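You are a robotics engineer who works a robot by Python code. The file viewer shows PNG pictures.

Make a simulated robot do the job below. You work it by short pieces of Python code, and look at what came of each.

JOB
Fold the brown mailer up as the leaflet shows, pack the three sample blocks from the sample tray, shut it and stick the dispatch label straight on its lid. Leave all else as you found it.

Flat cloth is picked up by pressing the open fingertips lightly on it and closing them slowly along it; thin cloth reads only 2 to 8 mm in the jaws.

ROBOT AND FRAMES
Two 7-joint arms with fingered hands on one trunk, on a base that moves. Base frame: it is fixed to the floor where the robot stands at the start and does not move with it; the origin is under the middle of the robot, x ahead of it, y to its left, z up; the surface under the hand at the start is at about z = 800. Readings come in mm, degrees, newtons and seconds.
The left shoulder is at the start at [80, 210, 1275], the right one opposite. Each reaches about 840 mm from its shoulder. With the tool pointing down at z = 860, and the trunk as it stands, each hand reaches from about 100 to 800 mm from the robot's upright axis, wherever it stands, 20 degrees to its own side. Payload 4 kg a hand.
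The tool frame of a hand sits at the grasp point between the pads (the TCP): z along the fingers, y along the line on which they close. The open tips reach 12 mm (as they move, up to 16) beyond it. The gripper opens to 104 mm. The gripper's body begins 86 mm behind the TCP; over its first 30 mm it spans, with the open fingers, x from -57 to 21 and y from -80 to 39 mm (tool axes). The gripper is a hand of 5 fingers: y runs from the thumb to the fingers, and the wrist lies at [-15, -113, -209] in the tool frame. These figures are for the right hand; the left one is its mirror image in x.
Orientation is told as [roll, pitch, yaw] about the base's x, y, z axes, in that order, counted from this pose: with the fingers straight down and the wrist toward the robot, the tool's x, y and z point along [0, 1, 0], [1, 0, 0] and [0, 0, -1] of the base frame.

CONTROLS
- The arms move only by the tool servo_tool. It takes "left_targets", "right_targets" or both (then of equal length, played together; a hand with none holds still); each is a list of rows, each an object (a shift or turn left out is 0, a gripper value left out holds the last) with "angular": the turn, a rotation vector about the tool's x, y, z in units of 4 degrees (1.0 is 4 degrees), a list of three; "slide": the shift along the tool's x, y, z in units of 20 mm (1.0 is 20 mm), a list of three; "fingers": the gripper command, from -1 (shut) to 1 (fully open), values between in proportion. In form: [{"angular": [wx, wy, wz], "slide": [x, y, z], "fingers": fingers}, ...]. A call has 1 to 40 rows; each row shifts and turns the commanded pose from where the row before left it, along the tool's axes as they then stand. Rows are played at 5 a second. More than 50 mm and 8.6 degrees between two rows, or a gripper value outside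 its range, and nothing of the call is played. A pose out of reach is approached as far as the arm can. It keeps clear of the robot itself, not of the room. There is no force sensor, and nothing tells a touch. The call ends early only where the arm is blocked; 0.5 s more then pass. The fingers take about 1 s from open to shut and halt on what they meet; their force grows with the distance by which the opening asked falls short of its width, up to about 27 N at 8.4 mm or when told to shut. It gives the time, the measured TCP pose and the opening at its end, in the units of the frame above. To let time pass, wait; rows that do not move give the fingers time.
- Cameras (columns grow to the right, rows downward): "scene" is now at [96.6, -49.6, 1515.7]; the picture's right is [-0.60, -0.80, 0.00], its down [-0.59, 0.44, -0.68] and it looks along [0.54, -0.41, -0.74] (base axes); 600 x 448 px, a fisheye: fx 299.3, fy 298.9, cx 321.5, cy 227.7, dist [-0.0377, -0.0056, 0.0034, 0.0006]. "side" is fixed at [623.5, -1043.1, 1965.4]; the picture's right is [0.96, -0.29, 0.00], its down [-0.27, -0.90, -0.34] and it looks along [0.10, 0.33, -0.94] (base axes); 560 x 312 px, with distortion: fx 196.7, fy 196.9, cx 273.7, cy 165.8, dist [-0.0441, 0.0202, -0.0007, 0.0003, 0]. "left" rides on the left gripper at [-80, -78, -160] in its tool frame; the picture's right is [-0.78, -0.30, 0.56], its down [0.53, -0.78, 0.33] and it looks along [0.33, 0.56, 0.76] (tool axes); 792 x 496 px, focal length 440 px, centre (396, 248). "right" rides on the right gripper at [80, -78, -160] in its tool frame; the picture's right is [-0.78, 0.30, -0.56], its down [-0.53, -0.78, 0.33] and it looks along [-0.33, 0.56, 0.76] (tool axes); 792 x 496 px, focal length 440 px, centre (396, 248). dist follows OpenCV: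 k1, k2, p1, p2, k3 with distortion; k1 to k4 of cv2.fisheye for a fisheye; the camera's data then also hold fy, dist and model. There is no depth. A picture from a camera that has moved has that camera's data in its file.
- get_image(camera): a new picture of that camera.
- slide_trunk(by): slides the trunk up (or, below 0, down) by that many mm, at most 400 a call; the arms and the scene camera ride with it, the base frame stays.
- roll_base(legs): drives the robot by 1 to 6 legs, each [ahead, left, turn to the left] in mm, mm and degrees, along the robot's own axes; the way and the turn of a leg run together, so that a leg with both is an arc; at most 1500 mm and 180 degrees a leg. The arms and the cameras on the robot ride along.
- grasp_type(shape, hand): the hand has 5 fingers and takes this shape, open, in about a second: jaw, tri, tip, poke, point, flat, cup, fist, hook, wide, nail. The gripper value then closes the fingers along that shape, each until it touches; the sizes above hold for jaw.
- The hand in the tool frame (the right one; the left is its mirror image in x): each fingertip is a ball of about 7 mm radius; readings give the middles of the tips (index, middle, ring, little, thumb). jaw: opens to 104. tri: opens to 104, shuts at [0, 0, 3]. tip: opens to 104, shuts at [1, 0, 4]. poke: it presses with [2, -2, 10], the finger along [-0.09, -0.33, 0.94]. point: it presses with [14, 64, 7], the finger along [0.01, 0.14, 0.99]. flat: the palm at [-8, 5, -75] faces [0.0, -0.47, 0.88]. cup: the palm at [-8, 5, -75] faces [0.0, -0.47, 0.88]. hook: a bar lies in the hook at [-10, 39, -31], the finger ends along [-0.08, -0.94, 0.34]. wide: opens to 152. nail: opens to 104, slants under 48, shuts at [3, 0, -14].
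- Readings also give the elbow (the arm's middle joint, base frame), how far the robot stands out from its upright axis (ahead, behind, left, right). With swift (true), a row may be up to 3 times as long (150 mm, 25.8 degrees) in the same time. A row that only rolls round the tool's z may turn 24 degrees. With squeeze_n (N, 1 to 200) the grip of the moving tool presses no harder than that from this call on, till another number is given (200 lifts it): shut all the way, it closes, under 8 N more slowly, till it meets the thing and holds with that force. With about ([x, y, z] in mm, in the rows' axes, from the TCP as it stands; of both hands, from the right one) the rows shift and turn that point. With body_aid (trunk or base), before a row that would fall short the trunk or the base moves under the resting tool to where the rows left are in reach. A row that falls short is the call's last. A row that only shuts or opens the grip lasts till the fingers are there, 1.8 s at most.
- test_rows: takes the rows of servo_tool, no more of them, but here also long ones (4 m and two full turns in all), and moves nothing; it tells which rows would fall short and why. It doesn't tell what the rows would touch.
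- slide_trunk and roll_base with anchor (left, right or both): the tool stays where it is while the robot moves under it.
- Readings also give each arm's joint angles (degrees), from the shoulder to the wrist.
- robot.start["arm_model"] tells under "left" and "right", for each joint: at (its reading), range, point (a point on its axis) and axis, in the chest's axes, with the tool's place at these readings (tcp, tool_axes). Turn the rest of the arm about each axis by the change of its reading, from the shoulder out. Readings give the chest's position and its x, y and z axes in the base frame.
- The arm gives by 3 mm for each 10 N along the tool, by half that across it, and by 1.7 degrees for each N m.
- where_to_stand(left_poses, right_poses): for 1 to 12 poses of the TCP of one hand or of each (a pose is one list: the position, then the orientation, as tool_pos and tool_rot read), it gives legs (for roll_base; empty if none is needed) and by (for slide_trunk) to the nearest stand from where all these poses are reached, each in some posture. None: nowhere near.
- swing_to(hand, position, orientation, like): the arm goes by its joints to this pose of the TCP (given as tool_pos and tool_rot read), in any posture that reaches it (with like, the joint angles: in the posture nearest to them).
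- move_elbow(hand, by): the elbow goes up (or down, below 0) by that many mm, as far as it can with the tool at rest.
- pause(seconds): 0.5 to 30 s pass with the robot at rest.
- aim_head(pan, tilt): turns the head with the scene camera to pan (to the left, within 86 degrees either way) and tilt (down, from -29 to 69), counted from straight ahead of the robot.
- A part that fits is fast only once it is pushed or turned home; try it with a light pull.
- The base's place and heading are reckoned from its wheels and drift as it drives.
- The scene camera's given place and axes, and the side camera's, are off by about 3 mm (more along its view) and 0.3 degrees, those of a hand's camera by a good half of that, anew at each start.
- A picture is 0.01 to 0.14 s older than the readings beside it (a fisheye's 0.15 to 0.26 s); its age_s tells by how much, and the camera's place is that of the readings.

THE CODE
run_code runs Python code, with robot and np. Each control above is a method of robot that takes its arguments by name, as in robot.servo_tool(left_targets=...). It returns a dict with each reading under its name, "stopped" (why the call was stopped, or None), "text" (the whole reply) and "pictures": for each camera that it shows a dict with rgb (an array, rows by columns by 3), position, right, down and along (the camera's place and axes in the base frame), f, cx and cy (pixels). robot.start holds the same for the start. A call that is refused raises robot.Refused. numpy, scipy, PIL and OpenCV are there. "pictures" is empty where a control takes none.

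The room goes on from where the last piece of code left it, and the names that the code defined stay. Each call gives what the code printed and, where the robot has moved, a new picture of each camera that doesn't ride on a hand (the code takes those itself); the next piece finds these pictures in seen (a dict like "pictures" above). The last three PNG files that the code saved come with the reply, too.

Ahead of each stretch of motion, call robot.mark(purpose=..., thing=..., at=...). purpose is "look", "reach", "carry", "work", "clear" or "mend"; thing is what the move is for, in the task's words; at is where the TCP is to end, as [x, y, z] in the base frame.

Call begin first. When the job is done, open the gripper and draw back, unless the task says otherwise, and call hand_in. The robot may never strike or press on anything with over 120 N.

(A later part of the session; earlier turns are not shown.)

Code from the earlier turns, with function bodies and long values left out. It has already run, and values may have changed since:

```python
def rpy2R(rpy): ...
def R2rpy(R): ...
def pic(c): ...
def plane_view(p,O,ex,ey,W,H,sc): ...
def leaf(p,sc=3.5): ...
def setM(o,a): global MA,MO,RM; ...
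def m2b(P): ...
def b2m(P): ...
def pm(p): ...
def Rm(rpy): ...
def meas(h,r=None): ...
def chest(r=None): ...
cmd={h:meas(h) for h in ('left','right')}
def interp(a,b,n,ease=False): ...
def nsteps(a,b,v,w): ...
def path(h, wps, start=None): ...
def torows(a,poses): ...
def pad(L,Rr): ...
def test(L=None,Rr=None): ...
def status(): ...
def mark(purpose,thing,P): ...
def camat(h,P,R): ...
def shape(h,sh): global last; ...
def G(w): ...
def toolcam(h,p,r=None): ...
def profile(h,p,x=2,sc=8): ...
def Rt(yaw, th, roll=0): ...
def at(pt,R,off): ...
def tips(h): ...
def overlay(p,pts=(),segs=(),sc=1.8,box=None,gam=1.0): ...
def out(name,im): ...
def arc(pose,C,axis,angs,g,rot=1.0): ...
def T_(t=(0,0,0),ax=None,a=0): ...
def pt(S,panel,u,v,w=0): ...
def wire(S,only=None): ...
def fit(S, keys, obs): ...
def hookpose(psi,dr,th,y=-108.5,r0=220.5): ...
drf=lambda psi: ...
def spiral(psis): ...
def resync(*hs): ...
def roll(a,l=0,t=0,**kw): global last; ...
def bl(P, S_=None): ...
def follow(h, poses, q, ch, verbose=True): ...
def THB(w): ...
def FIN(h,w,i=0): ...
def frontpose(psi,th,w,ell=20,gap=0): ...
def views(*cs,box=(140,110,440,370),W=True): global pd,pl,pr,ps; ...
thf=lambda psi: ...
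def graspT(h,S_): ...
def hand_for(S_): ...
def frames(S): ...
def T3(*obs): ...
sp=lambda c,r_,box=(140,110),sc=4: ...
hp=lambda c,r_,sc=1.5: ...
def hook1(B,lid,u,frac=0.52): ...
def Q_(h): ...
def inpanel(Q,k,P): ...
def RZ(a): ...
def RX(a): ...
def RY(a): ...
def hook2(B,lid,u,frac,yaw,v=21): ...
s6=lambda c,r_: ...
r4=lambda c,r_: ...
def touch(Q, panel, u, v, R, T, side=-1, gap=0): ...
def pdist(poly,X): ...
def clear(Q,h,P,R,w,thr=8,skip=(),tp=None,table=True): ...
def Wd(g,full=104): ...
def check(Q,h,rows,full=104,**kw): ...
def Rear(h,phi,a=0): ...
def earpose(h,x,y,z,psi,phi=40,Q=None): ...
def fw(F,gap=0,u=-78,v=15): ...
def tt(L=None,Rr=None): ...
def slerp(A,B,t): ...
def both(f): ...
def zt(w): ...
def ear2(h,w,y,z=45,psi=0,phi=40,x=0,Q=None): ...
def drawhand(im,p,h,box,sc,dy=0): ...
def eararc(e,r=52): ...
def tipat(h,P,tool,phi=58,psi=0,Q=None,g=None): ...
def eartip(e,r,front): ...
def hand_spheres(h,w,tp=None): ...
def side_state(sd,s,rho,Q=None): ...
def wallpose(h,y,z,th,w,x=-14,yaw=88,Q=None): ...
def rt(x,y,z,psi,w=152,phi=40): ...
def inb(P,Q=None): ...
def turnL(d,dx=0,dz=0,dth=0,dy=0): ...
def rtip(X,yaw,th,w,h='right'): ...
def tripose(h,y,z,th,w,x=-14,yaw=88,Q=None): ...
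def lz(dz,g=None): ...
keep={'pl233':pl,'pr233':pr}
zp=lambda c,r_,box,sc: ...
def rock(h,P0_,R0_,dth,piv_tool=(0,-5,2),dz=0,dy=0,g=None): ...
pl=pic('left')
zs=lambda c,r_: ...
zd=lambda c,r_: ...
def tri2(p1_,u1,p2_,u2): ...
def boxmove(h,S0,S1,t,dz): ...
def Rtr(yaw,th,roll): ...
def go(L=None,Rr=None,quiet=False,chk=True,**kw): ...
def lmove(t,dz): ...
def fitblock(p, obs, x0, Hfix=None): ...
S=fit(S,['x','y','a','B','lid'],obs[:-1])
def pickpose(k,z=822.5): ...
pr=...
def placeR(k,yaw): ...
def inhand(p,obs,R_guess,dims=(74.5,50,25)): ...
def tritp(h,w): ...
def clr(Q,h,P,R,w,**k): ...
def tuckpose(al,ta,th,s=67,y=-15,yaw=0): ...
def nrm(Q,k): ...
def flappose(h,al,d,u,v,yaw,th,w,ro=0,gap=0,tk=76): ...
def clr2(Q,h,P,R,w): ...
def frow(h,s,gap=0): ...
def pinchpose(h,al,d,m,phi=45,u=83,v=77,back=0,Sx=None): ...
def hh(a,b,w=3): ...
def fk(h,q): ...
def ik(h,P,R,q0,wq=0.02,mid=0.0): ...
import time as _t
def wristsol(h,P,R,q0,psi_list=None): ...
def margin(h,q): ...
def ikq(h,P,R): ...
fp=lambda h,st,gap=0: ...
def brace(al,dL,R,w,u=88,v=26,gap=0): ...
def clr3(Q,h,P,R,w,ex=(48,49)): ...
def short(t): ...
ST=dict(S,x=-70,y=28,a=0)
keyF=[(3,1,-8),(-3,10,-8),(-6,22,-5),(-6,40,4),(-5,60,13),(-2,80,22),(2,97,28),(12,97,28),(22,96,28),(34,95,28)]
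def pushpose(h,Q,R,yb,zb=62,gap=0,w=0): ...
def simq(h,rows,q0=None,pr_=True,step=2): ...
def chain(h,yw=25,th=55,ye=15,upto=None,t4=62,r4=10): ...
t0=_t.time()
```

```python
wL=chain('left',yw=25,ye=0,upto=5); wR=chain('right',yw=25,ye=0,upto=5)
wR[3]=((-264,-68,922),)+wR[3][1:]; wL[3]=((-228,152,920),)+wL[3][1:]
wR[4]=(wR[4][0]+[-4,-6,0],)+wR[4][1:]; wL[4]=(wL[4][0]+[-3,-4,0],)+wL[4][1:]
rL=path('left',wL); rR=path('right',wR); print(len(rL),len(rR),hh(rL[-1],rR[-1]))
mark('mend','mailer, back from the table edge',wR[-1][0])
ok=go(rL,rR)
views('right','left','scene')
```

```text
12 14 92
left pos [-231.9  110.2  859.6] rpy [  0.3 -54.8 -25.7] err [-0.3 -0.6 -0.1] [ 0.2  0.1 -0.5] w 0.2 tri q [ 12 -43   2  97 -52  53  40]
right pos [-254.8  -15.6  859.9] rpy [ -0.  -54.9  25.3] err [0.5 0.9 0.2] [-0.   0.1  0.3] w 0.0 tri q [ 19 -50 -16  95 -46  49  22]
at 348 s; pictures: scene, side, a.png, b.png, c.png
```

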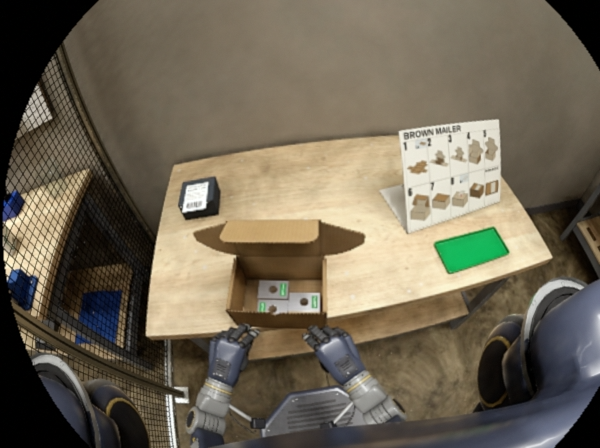

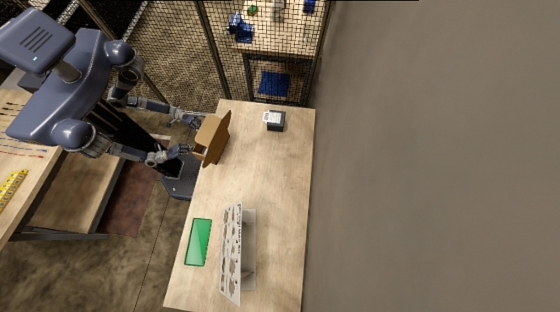

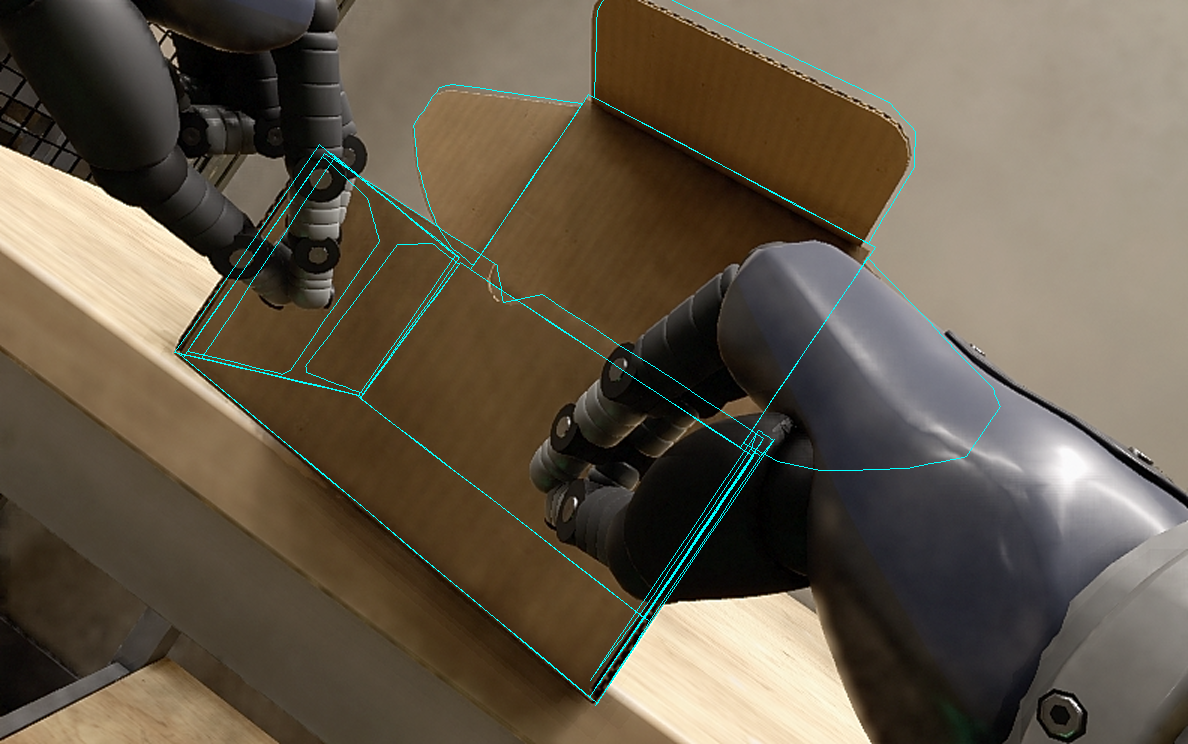

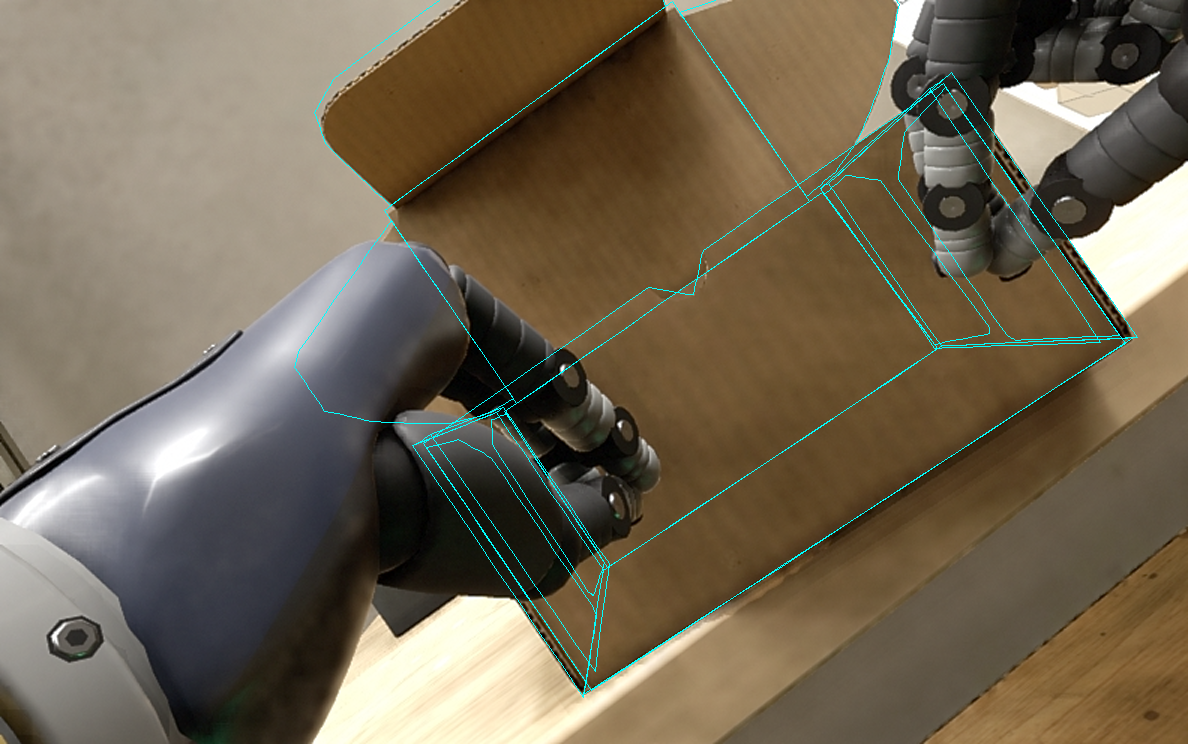

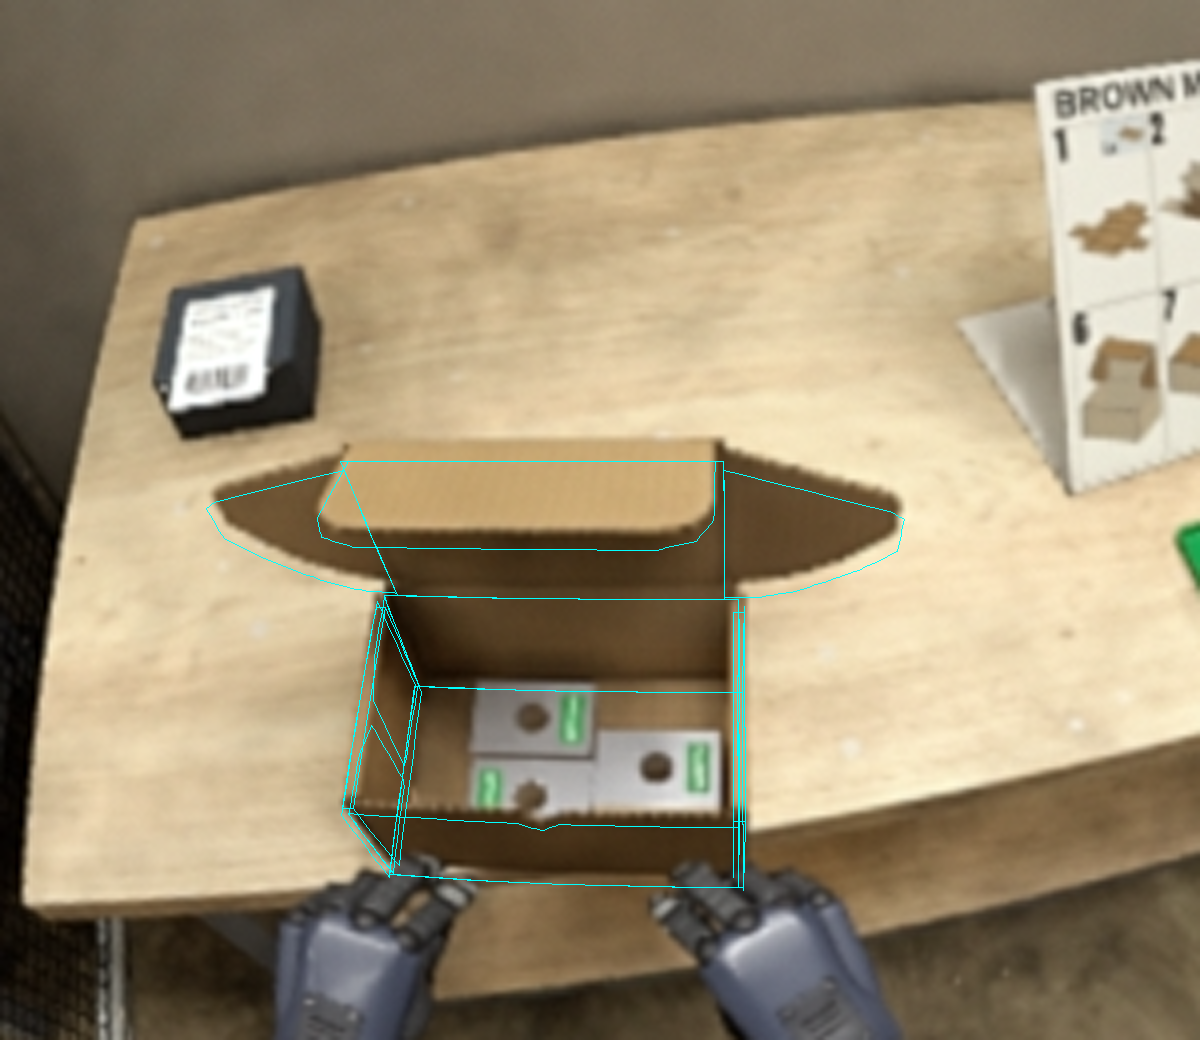

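```python
cL=chain('left',yw=25,ye=0); cR=chain('right',yw=25,ye=0)
PbL=cL[5][0]+[0,-4,0]; PbR=cR[5][0]+[0,-6,0]
RpL,RpR=cL[5][1],cR[5][1]
rL=path('left',[(cmd['left'][0]+[15,-3,0],RpL,-1,15,2),(PbL,RpL,-1,15,7)]); rR=path('right',[(cmd['right'][0]+[16,-3,0],RpR,-1,15,2),(PbR,RpR,-1,15,7)])
print(len(rL),len(rR))
mark('mend','mailer, back from the table edge',PbR)
ok=go(rL,rR)
S.update(x=-70,y=23,a=0)
views('right','left','scene')
for h,c in(('left',cL),('right',cR)):
    r=path(h,c[6:]); r2=r+[(*pinchpose(h,*k,Sx=ST)[:2],-1) for k in keyF]
    print(h,len(r2),short(tt(r2,None) if h=='left' else tt(None,r2)))
```

```text
9 9
left pos [-154.    87.8  857.3] rpy [  0.3 -54.8 -25.6] err [ 1.7  0.2 -2.4] [ 0.2  0.1 -0.4] w 0.2 tri q [ 13 -31  -7  93 -54  42  43]
right pos [-156.2  -40.3  859. ] rpy [  0.  -55.1  24.8] err [-0.4  1.3 -0.7] [ 0.  -0.1 -0.2] w 0.0 tri q [ 16 -32 -17  92 -47  37  32]
left 24 every row is in reach
right 24 every row is in reach
at 351 s; pictures: scene, side, a.png, b.png, c.png
```

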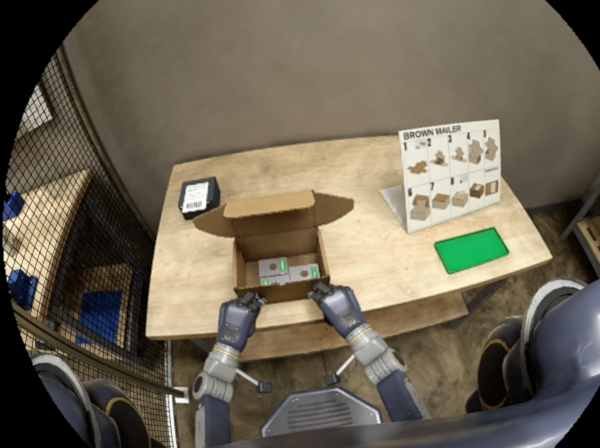

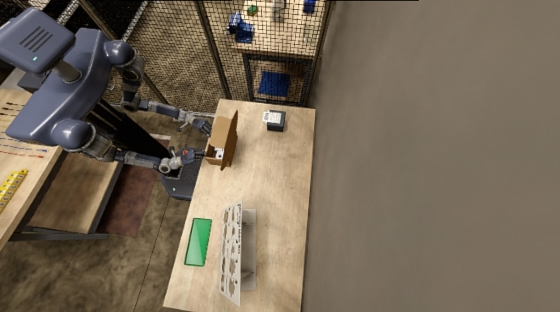

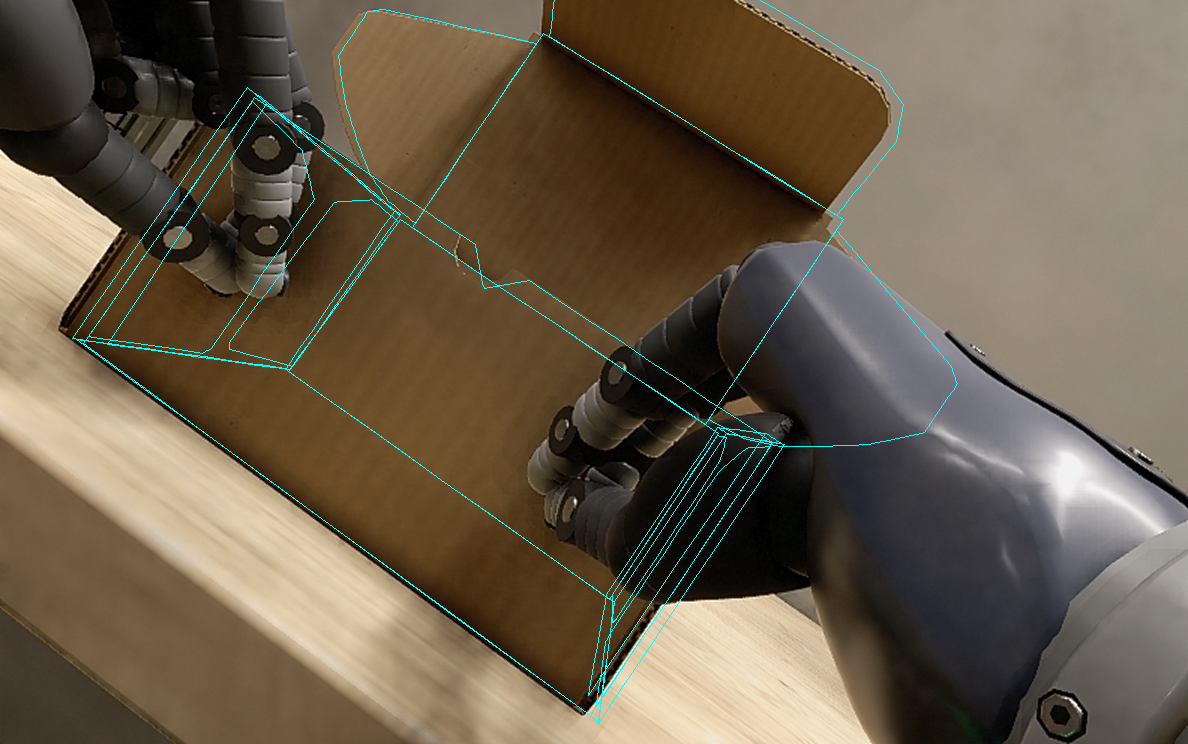

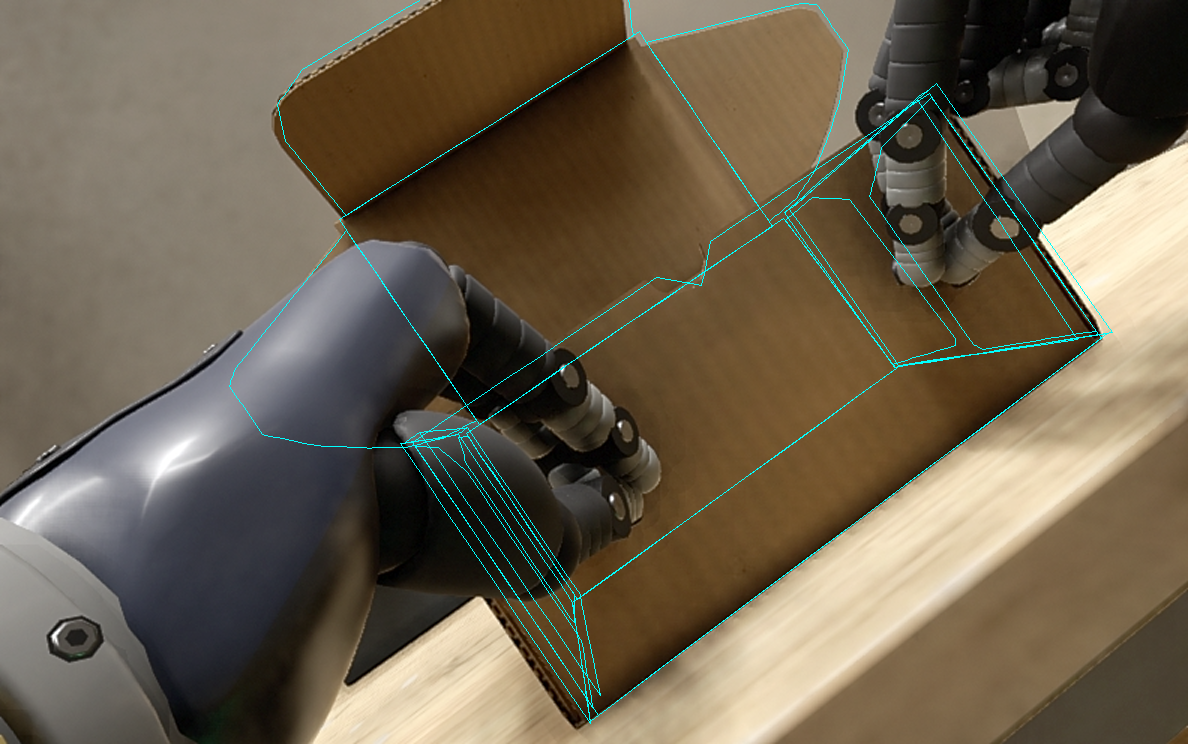

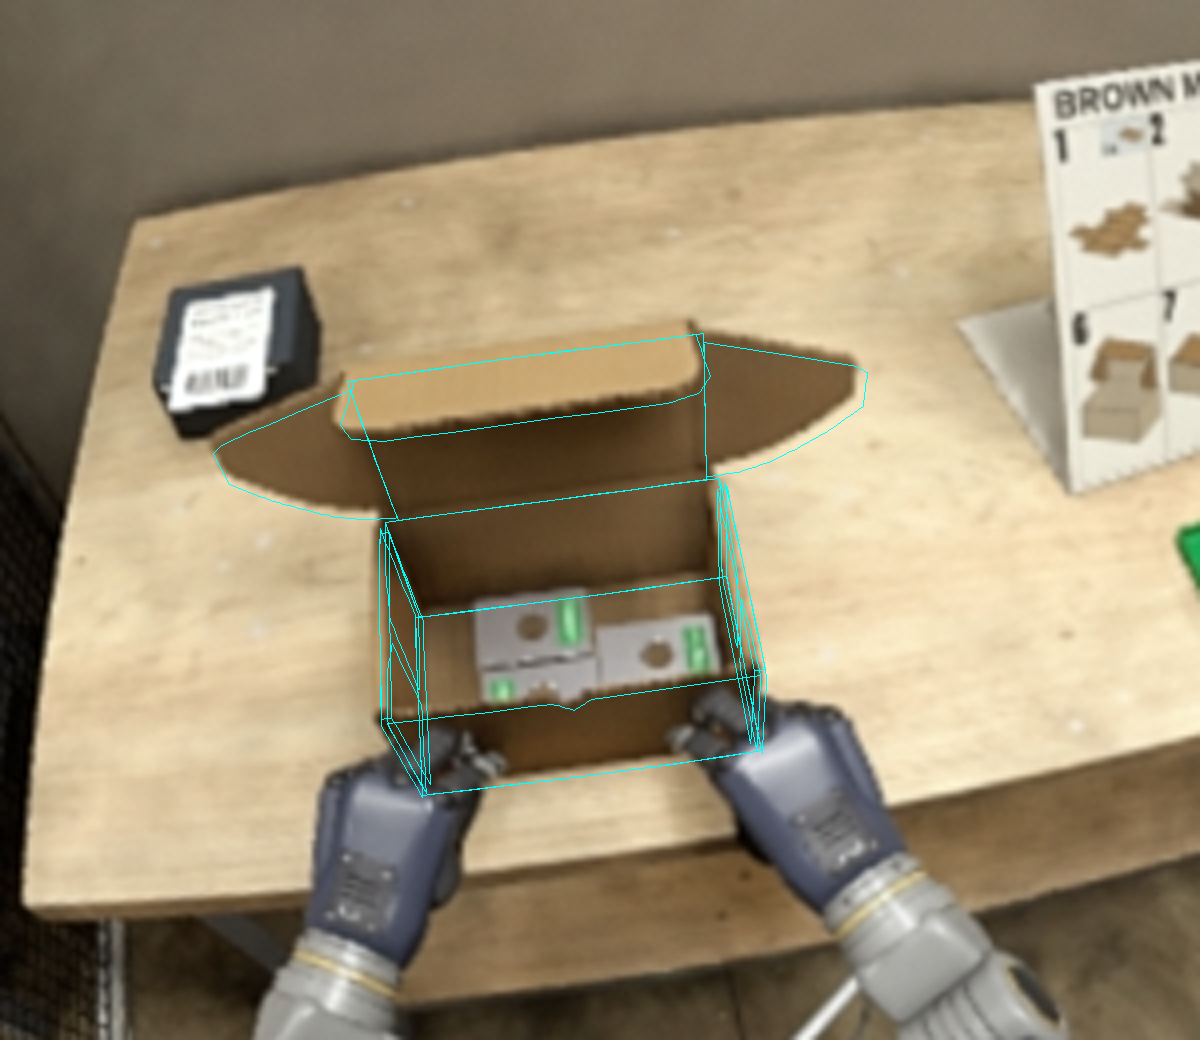

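```python
S.update(x=-70.5,y=27,a=0,B=86,lid=5,dL=0,dR=3,tuck=68); ST=dict(S)
def exitw(h,Pb):
    sg=1 if h=='left' else -1; Rr_=lambda y,t,r: Rt(-sg*y,t,-sg*r)
    Pp,Rp_,_=pinchpose(h,5,1.5,-8,back=22)
    return [(Pb+[-30,sg*30,70],Rr_(0,30,0),G(20),45),((-100,28+sg*175,1012),Rr_(-5,15,15),G(40),45),(Pp+[-15,sg*10,25],Rp_,G(44),40),(Pp,Rp_,G(40),25)]
rL=path('left',exitw('left',PbL)); rR=path('right',exitw('right',PbR))
for h,r in(('left',rL),('right',rR)):
    print([clr(S,h,P,R,Wd(g),thr=10) for P,R,g in r])
    r2=r+[(*pinchpose(h,*k)[:2],-1) for k in keyF]; t_=short(tt(r2,None) if h=='left' else tt(None,r2)); print(h,len(r),t_); assert 'every' in t_
mark('reach','dust flaps',pinchpose('right',5,1.5,-8)[0])
ok=go(rL,rR)
views('right','left','scene')
```

```text
[{'F': ('middle', 4)}, {'F': ('middle', 8)}, {}, {}, {}, {}, {}, {}, {}, {}, {}, {}, {}, {}, {}]
left 15 every row is in reach
[{'F': ('middle', 4)}, {'F': ('middle', 8)}, {}, {}, {}, {}, {}, {}, {}, {}, {}, {}, {}, {}, {}]
right 15 every row is in reach
left pos [4.0000e-01 2.1820e+02 1.0042e+03] rpy [-45.   -6.4   6.8] err [ 2.  -0.4 -1. ] [ 0.4  0.3 -0.3] w 40.1 tri q [ -6  28  40  95  37 -90  -6]
right pos [  -1.5 -163.6 1005.3] rpy [45.6 -6.6 -7.2] err [0.1 1.1 0.1] [0.2 0.  0. ] w 39.6 tri q [ 26  19 -10 100  46 -74  12]
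at 355 s; pictures: scene, side, a.png, b.png, c.png
```

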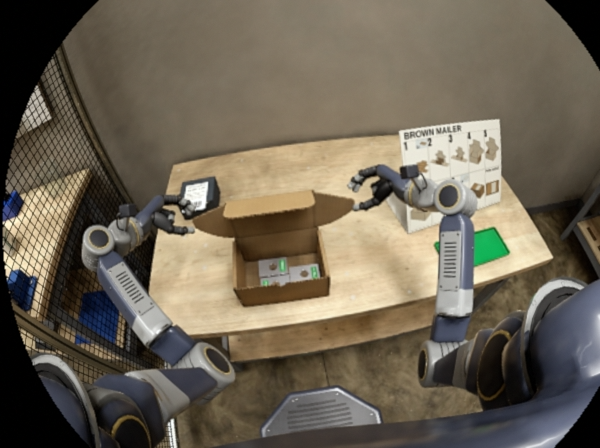

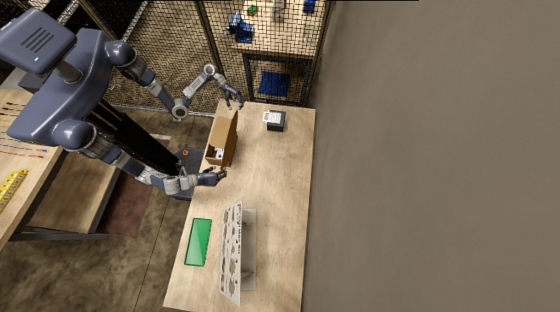

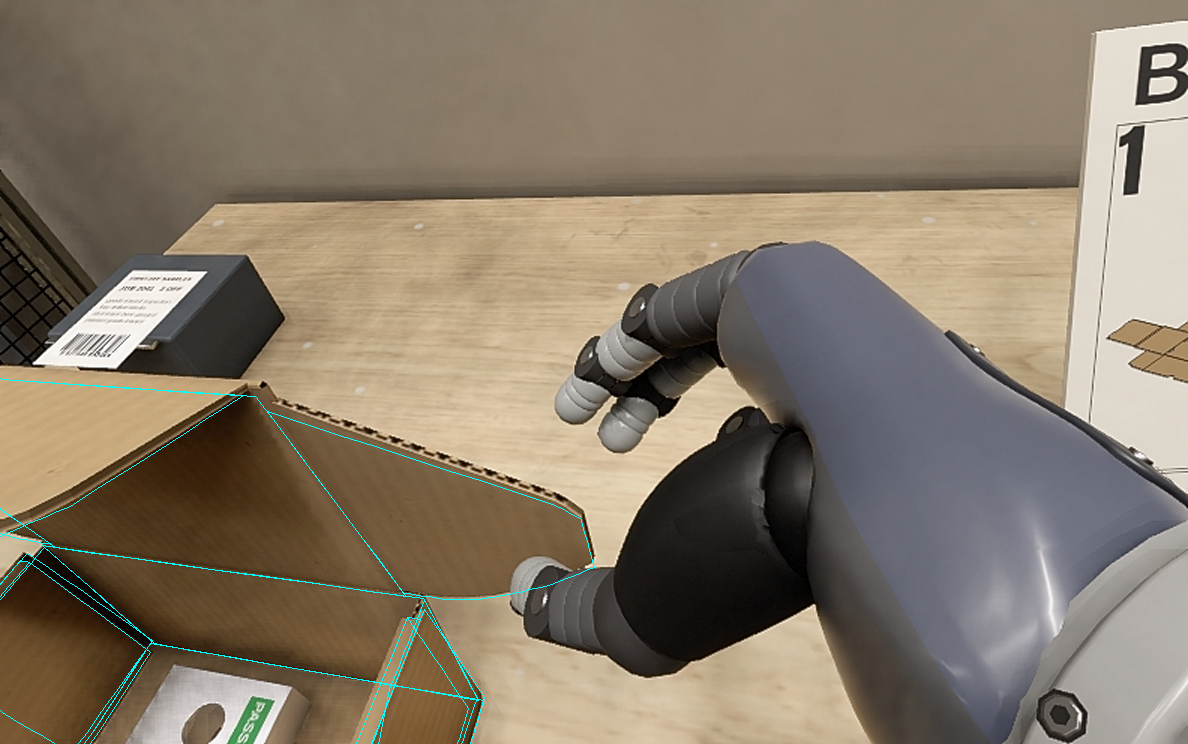

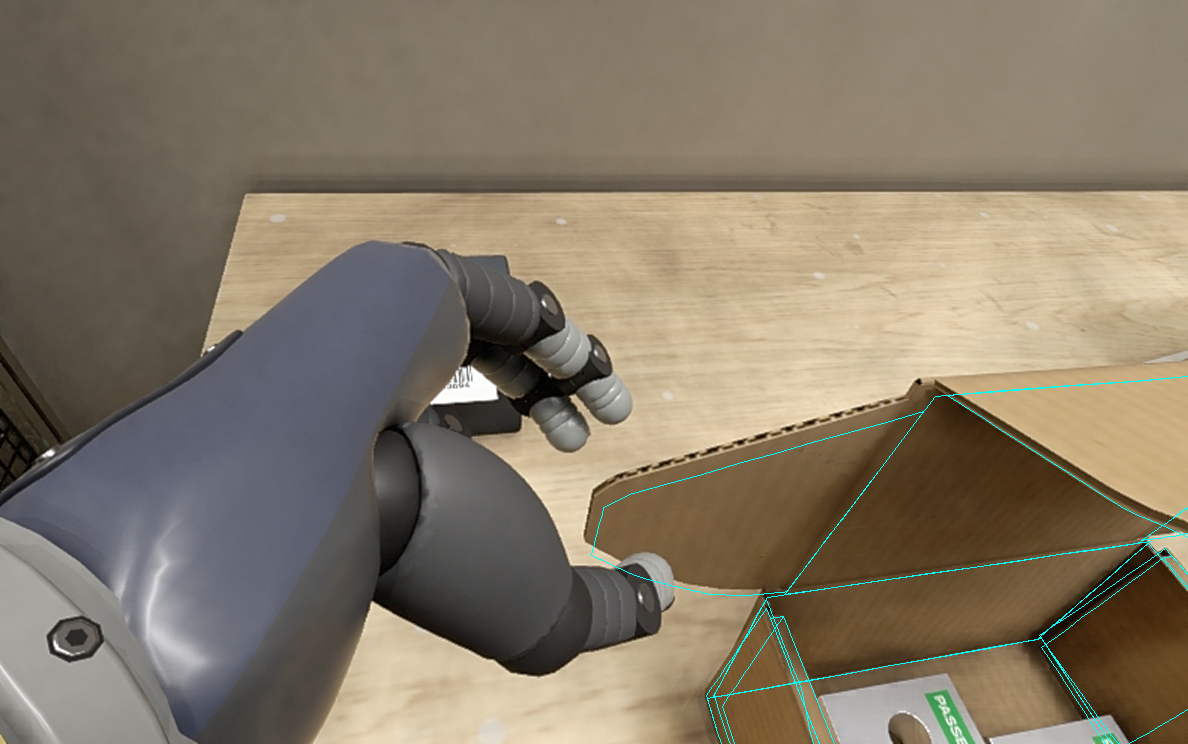

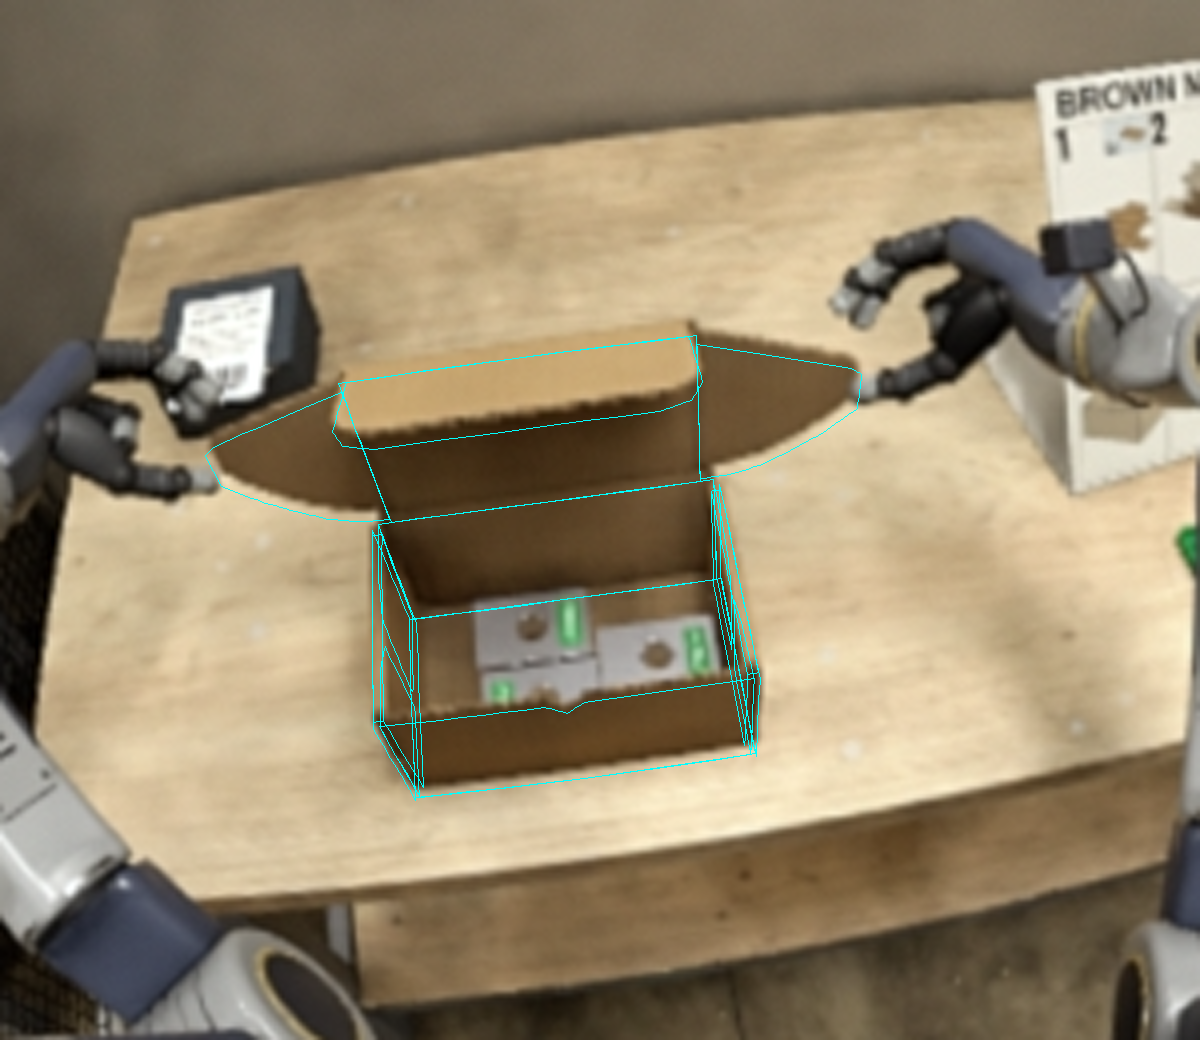

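```python
keep['lab_r3']=pr; keep['pl355']=pl
out('a.png',overlay(pr,segs=wire(S),sc=4,box=(150,230,430,496),gam=0.6)); out('b.png',overlay(pl,segs=wire(S),sc=4,box=(370,230,650,496),gam=0.6))
obs=[(pr,'lid',(130.5,-96.7),hp(265,385)),(pr,'dR',(94,-86),hp(562,497)),(pr,'dR',(88,-93),hp(583,512)),(pr,'dR',(58,-93),hp(594,563)),(pr,'sR',(68.3,0),hp(483,698)),(pr,'B',(102.5,-105),hp(427,599)),
(pl,'lid',(130.5,96.7),hp(918,383)),(pl,'dL',(94,86),hp(618,476)),(pl,'dL',(88,93),hp(594,492)),(pl,'dL',(58,93),hp(586,540)),(pl,'sL',(68.3,0),hp(706,697)),(pl,'B',(102.5,105),hp(762,596))]
S1=fit(S,['x','y','a','lid','dR','dL','B'],obs)
S2=fit(S,['x','y','z','a','lid','dR','dL','B'],obs)
```

```text
{'x': -71.9, 'y': 27.7, 'a': -0.2, 'lid': 4.3, 'dR': 3.4, 'dL': -1.2, 'B': 84.7} res [-0.6 -1.1 -4.1 -0.6 -1.4 -0.7 -0.4 -0.8 -0.3  1.5 -2.8 -1.4  2.6 -1.2
  2.6  0.2  2.2 -1.7  0.4  0.4 -0.2 -0.2  1.5 -1.1]
{'x': -71.0, 'y': 27.7, 'z': 800.1, 'a': -0.2, 'lid': 3.8, 'dR': 3.2, 'dL': -1.6, 'B': 85.0} res [ 2.   0.7 -2.9 -0.1 -0.4 -0.3  0.4 -0.6  0.6  1.1 -1.7 -0.6 -0.1  0.7
  1.5  0.6  1.2 -1.5 -0.5  0.5 -1.1 -0.5  0.5 -0.2]
at 355 s; pictures: a.png, b.png
```

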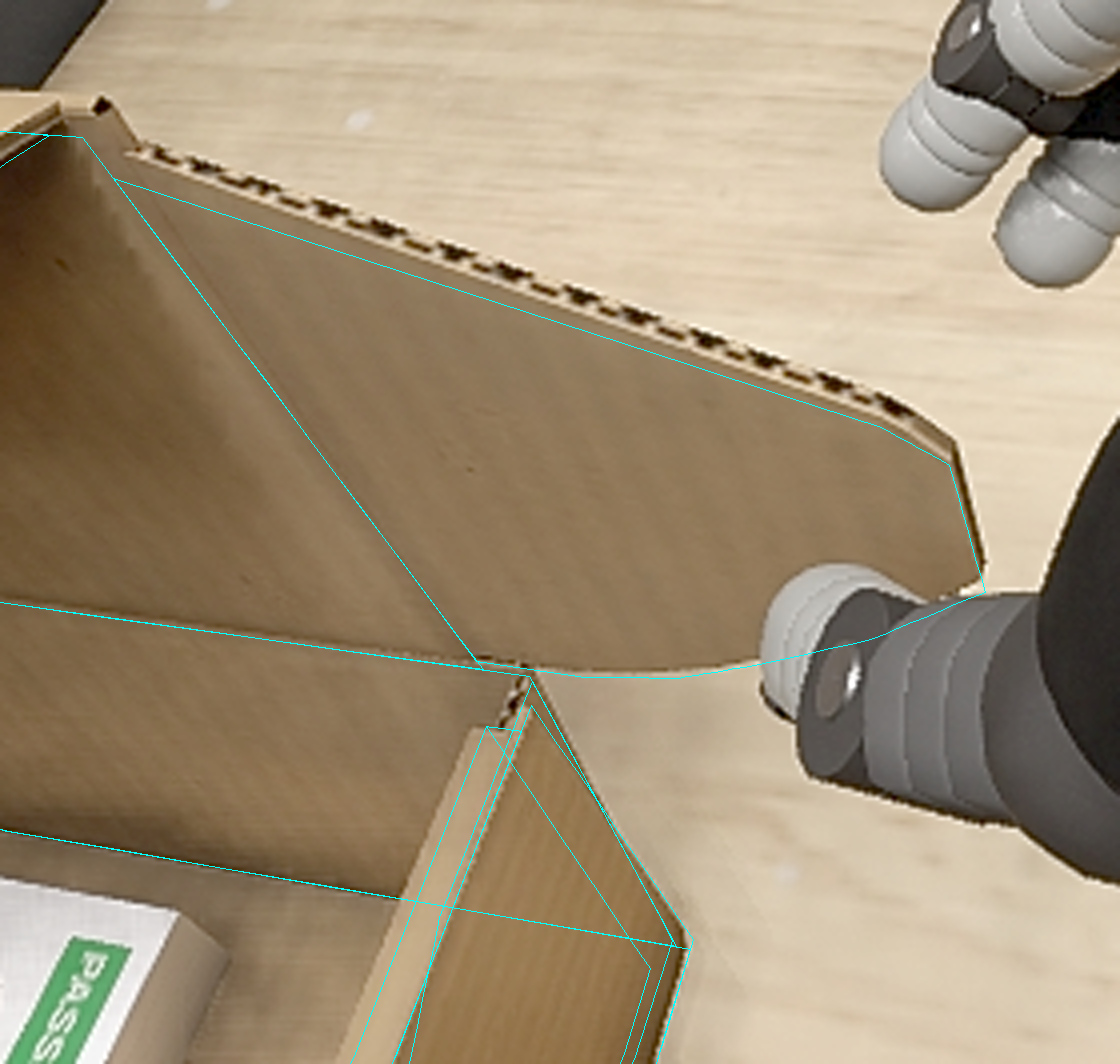

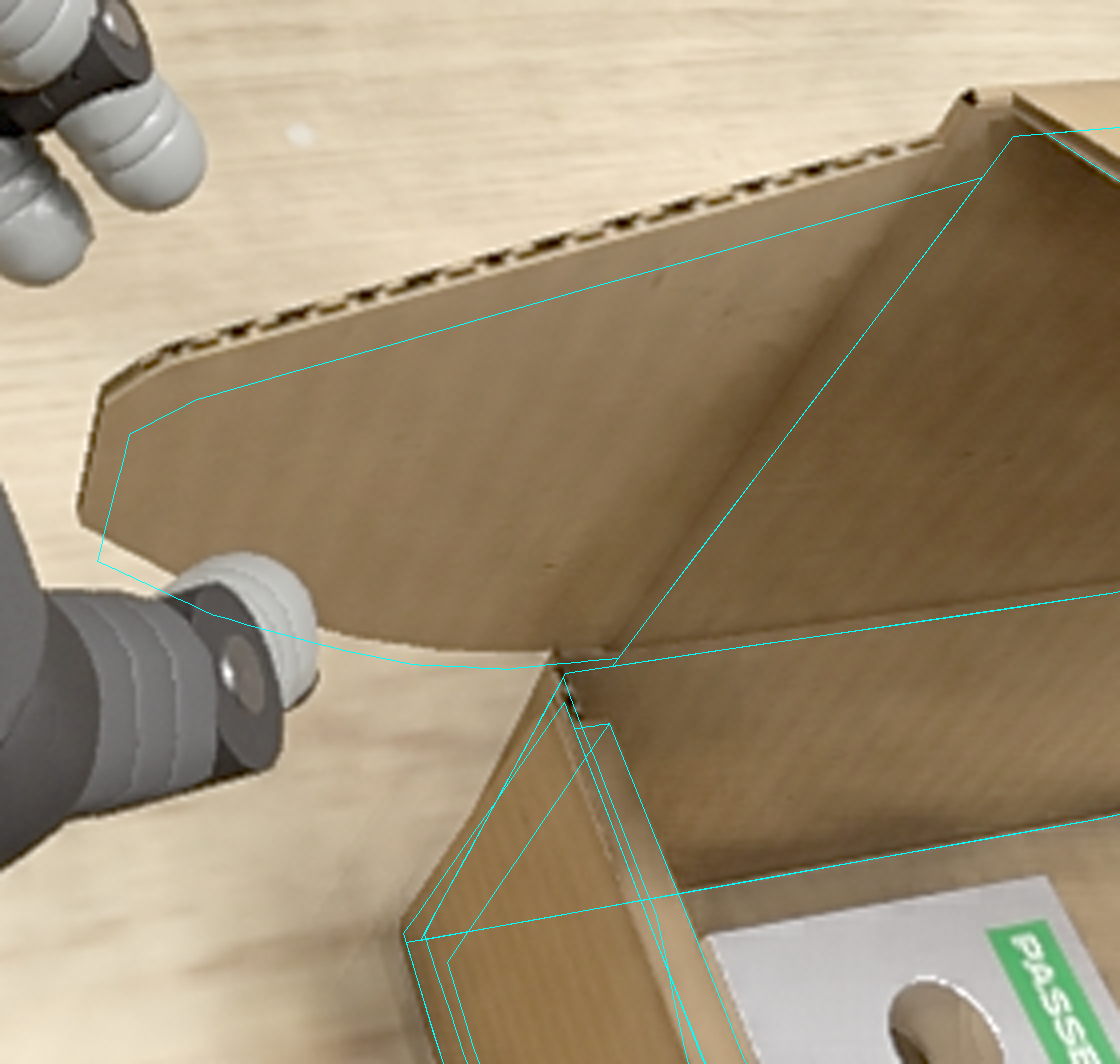

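```python
S.update(S1)
d0={'left':-1.2,'right':3.4}
def pp(h,al,d,m,**k): return pinchpose(h,al,d,m,**k)[:2]
rows={}
for h in d0:
    P,R=pp(h,4.3,d0[h],-8); P2,_=pp(h,4.3,d0[h],-8,back=8)
    rows[h]=path(h,[(P2,R,G(26),10,2),(P,R,G(14),8,2)])+[(P,R,-1)]
ok=go(rows['left'],rows['right'],squeeze_n=14)
views('right','left')
```

```text
left pos [  7.7 203.2 987.5] rpy [-44.9  -4.3   4. ] err [ 0.2 -0.4 -2. ] [ 0.3  0.3 -0.2] w 1.6 tri q [ -6  29  39  91  36 -89  -7]
right pos [ 9.000e-01 -1.479e+02  9.894e+02] rpy [45.1 -4.7 -9.2] err [ 1.1  0.6 -0.2] [-0.  -0.1  0.1] w 0.1 tri q [ 23  17 -11 101  42 -71  16]
at 358 s; pictures: scene, side, a.png, b.png
```

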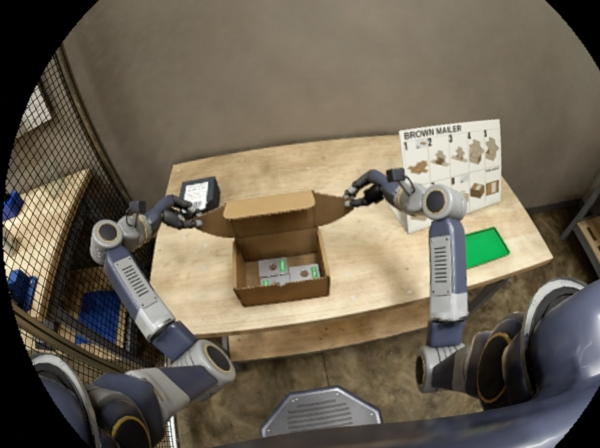

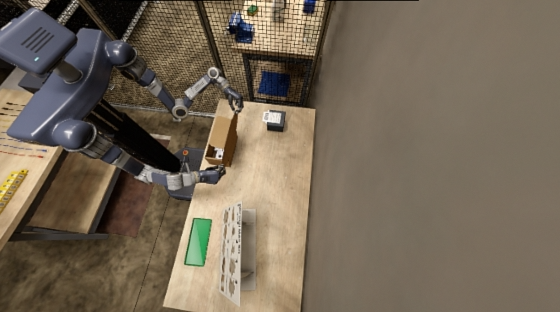

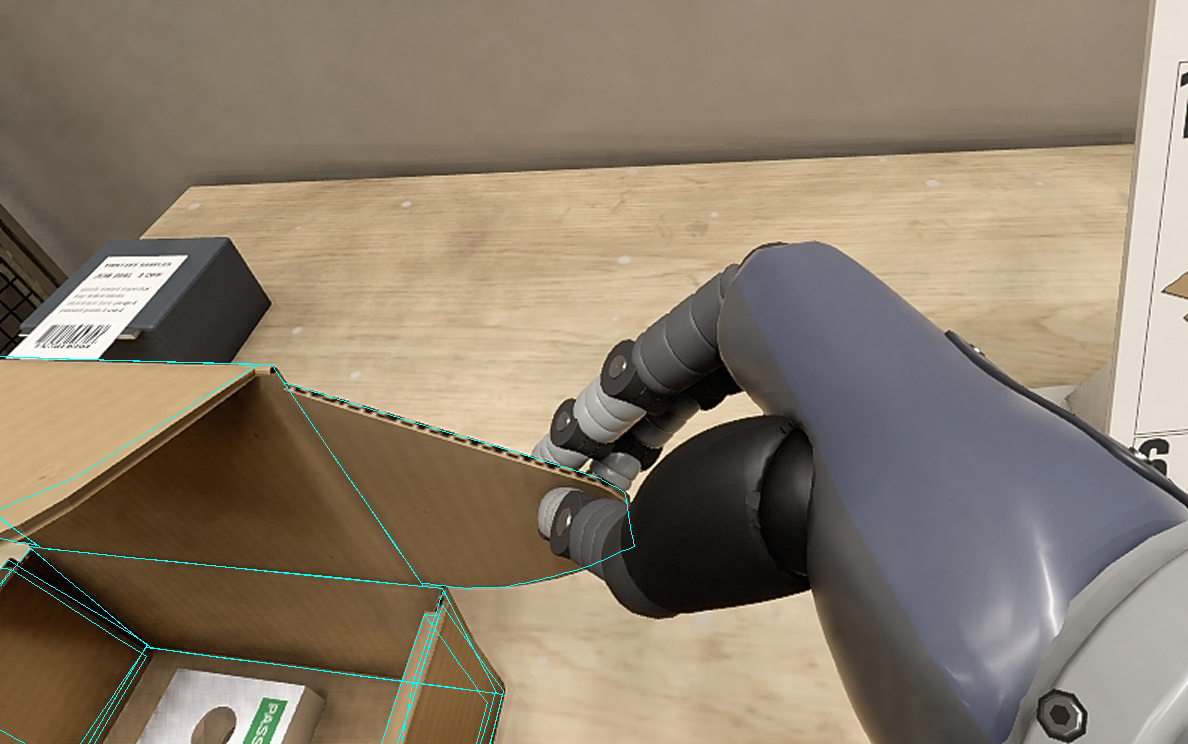

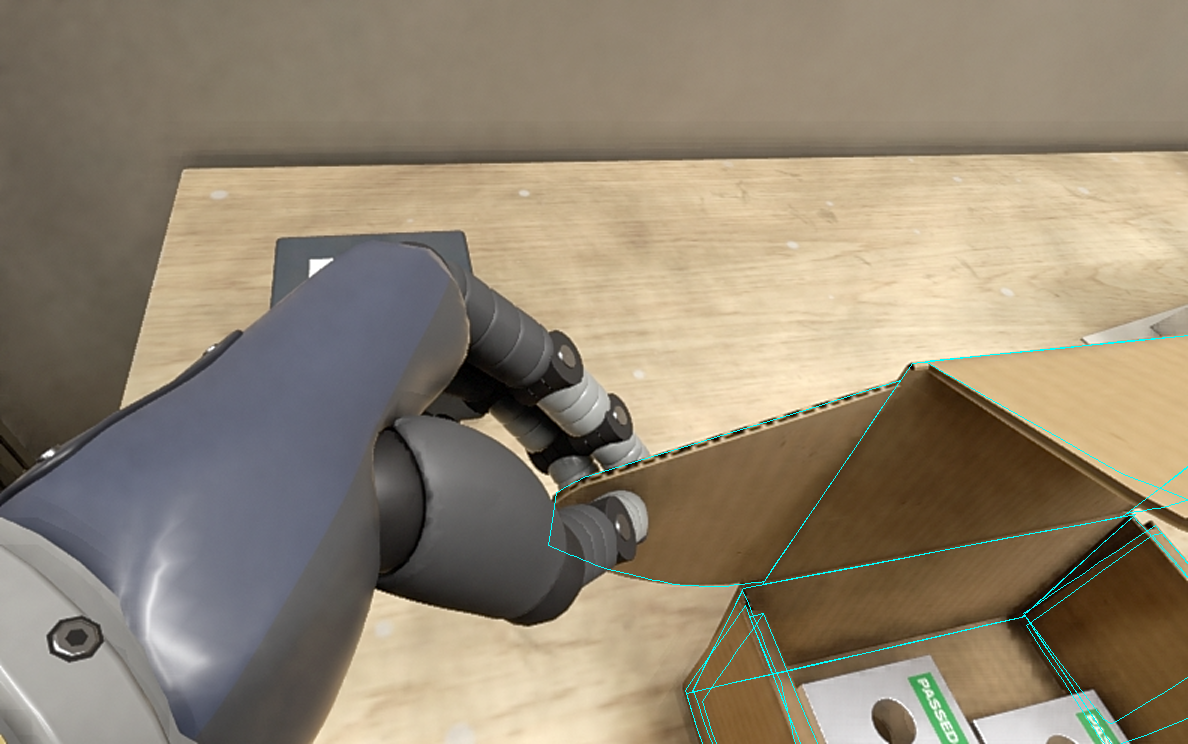

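```python
ks=[(1.5,6,-8),(-1,12,-8),(-3,19,-6),(-4.5,26,-4),(-5,33,-1),(-5,41,3)]
mark('work','dust flaps',pp('right',2,97,28)[0])
rows={h:[(*pp(h,*k),-1) for k in ks] for h in d0}
rows={h:path(h,[(*r,12,2 if i<3 else 1) for i,r in enumerate(rows[h])]) for h in d0}; print(len(rows['left']),len(rows['right']))
ok=go(rows['left'],rows['right'])
S.update(lid=-5,dL=41,dR=41)
views('right','left','scene')
```

```text
9 9
left pos [-30.2 185.4 995.9] rpy [-38.3   9.9  39.7] err [ 0.9  1.  -1.6] [ 0.3 -0.1  0.3] w 0.7 tri q [-26  20  37 114   2 -87  42]
right pos [ -33.1 -129.3  997.7] rpy [ 38.6   9.9 -40. ] err [-0.8 -0.1  0.2] [-0.1 -0.3 -0.2] w 0.1 tri q [ 10  16 -17 115   2 -86  66]
at 360 s; pictures: scene, side, a.png, b.png, c.png
```

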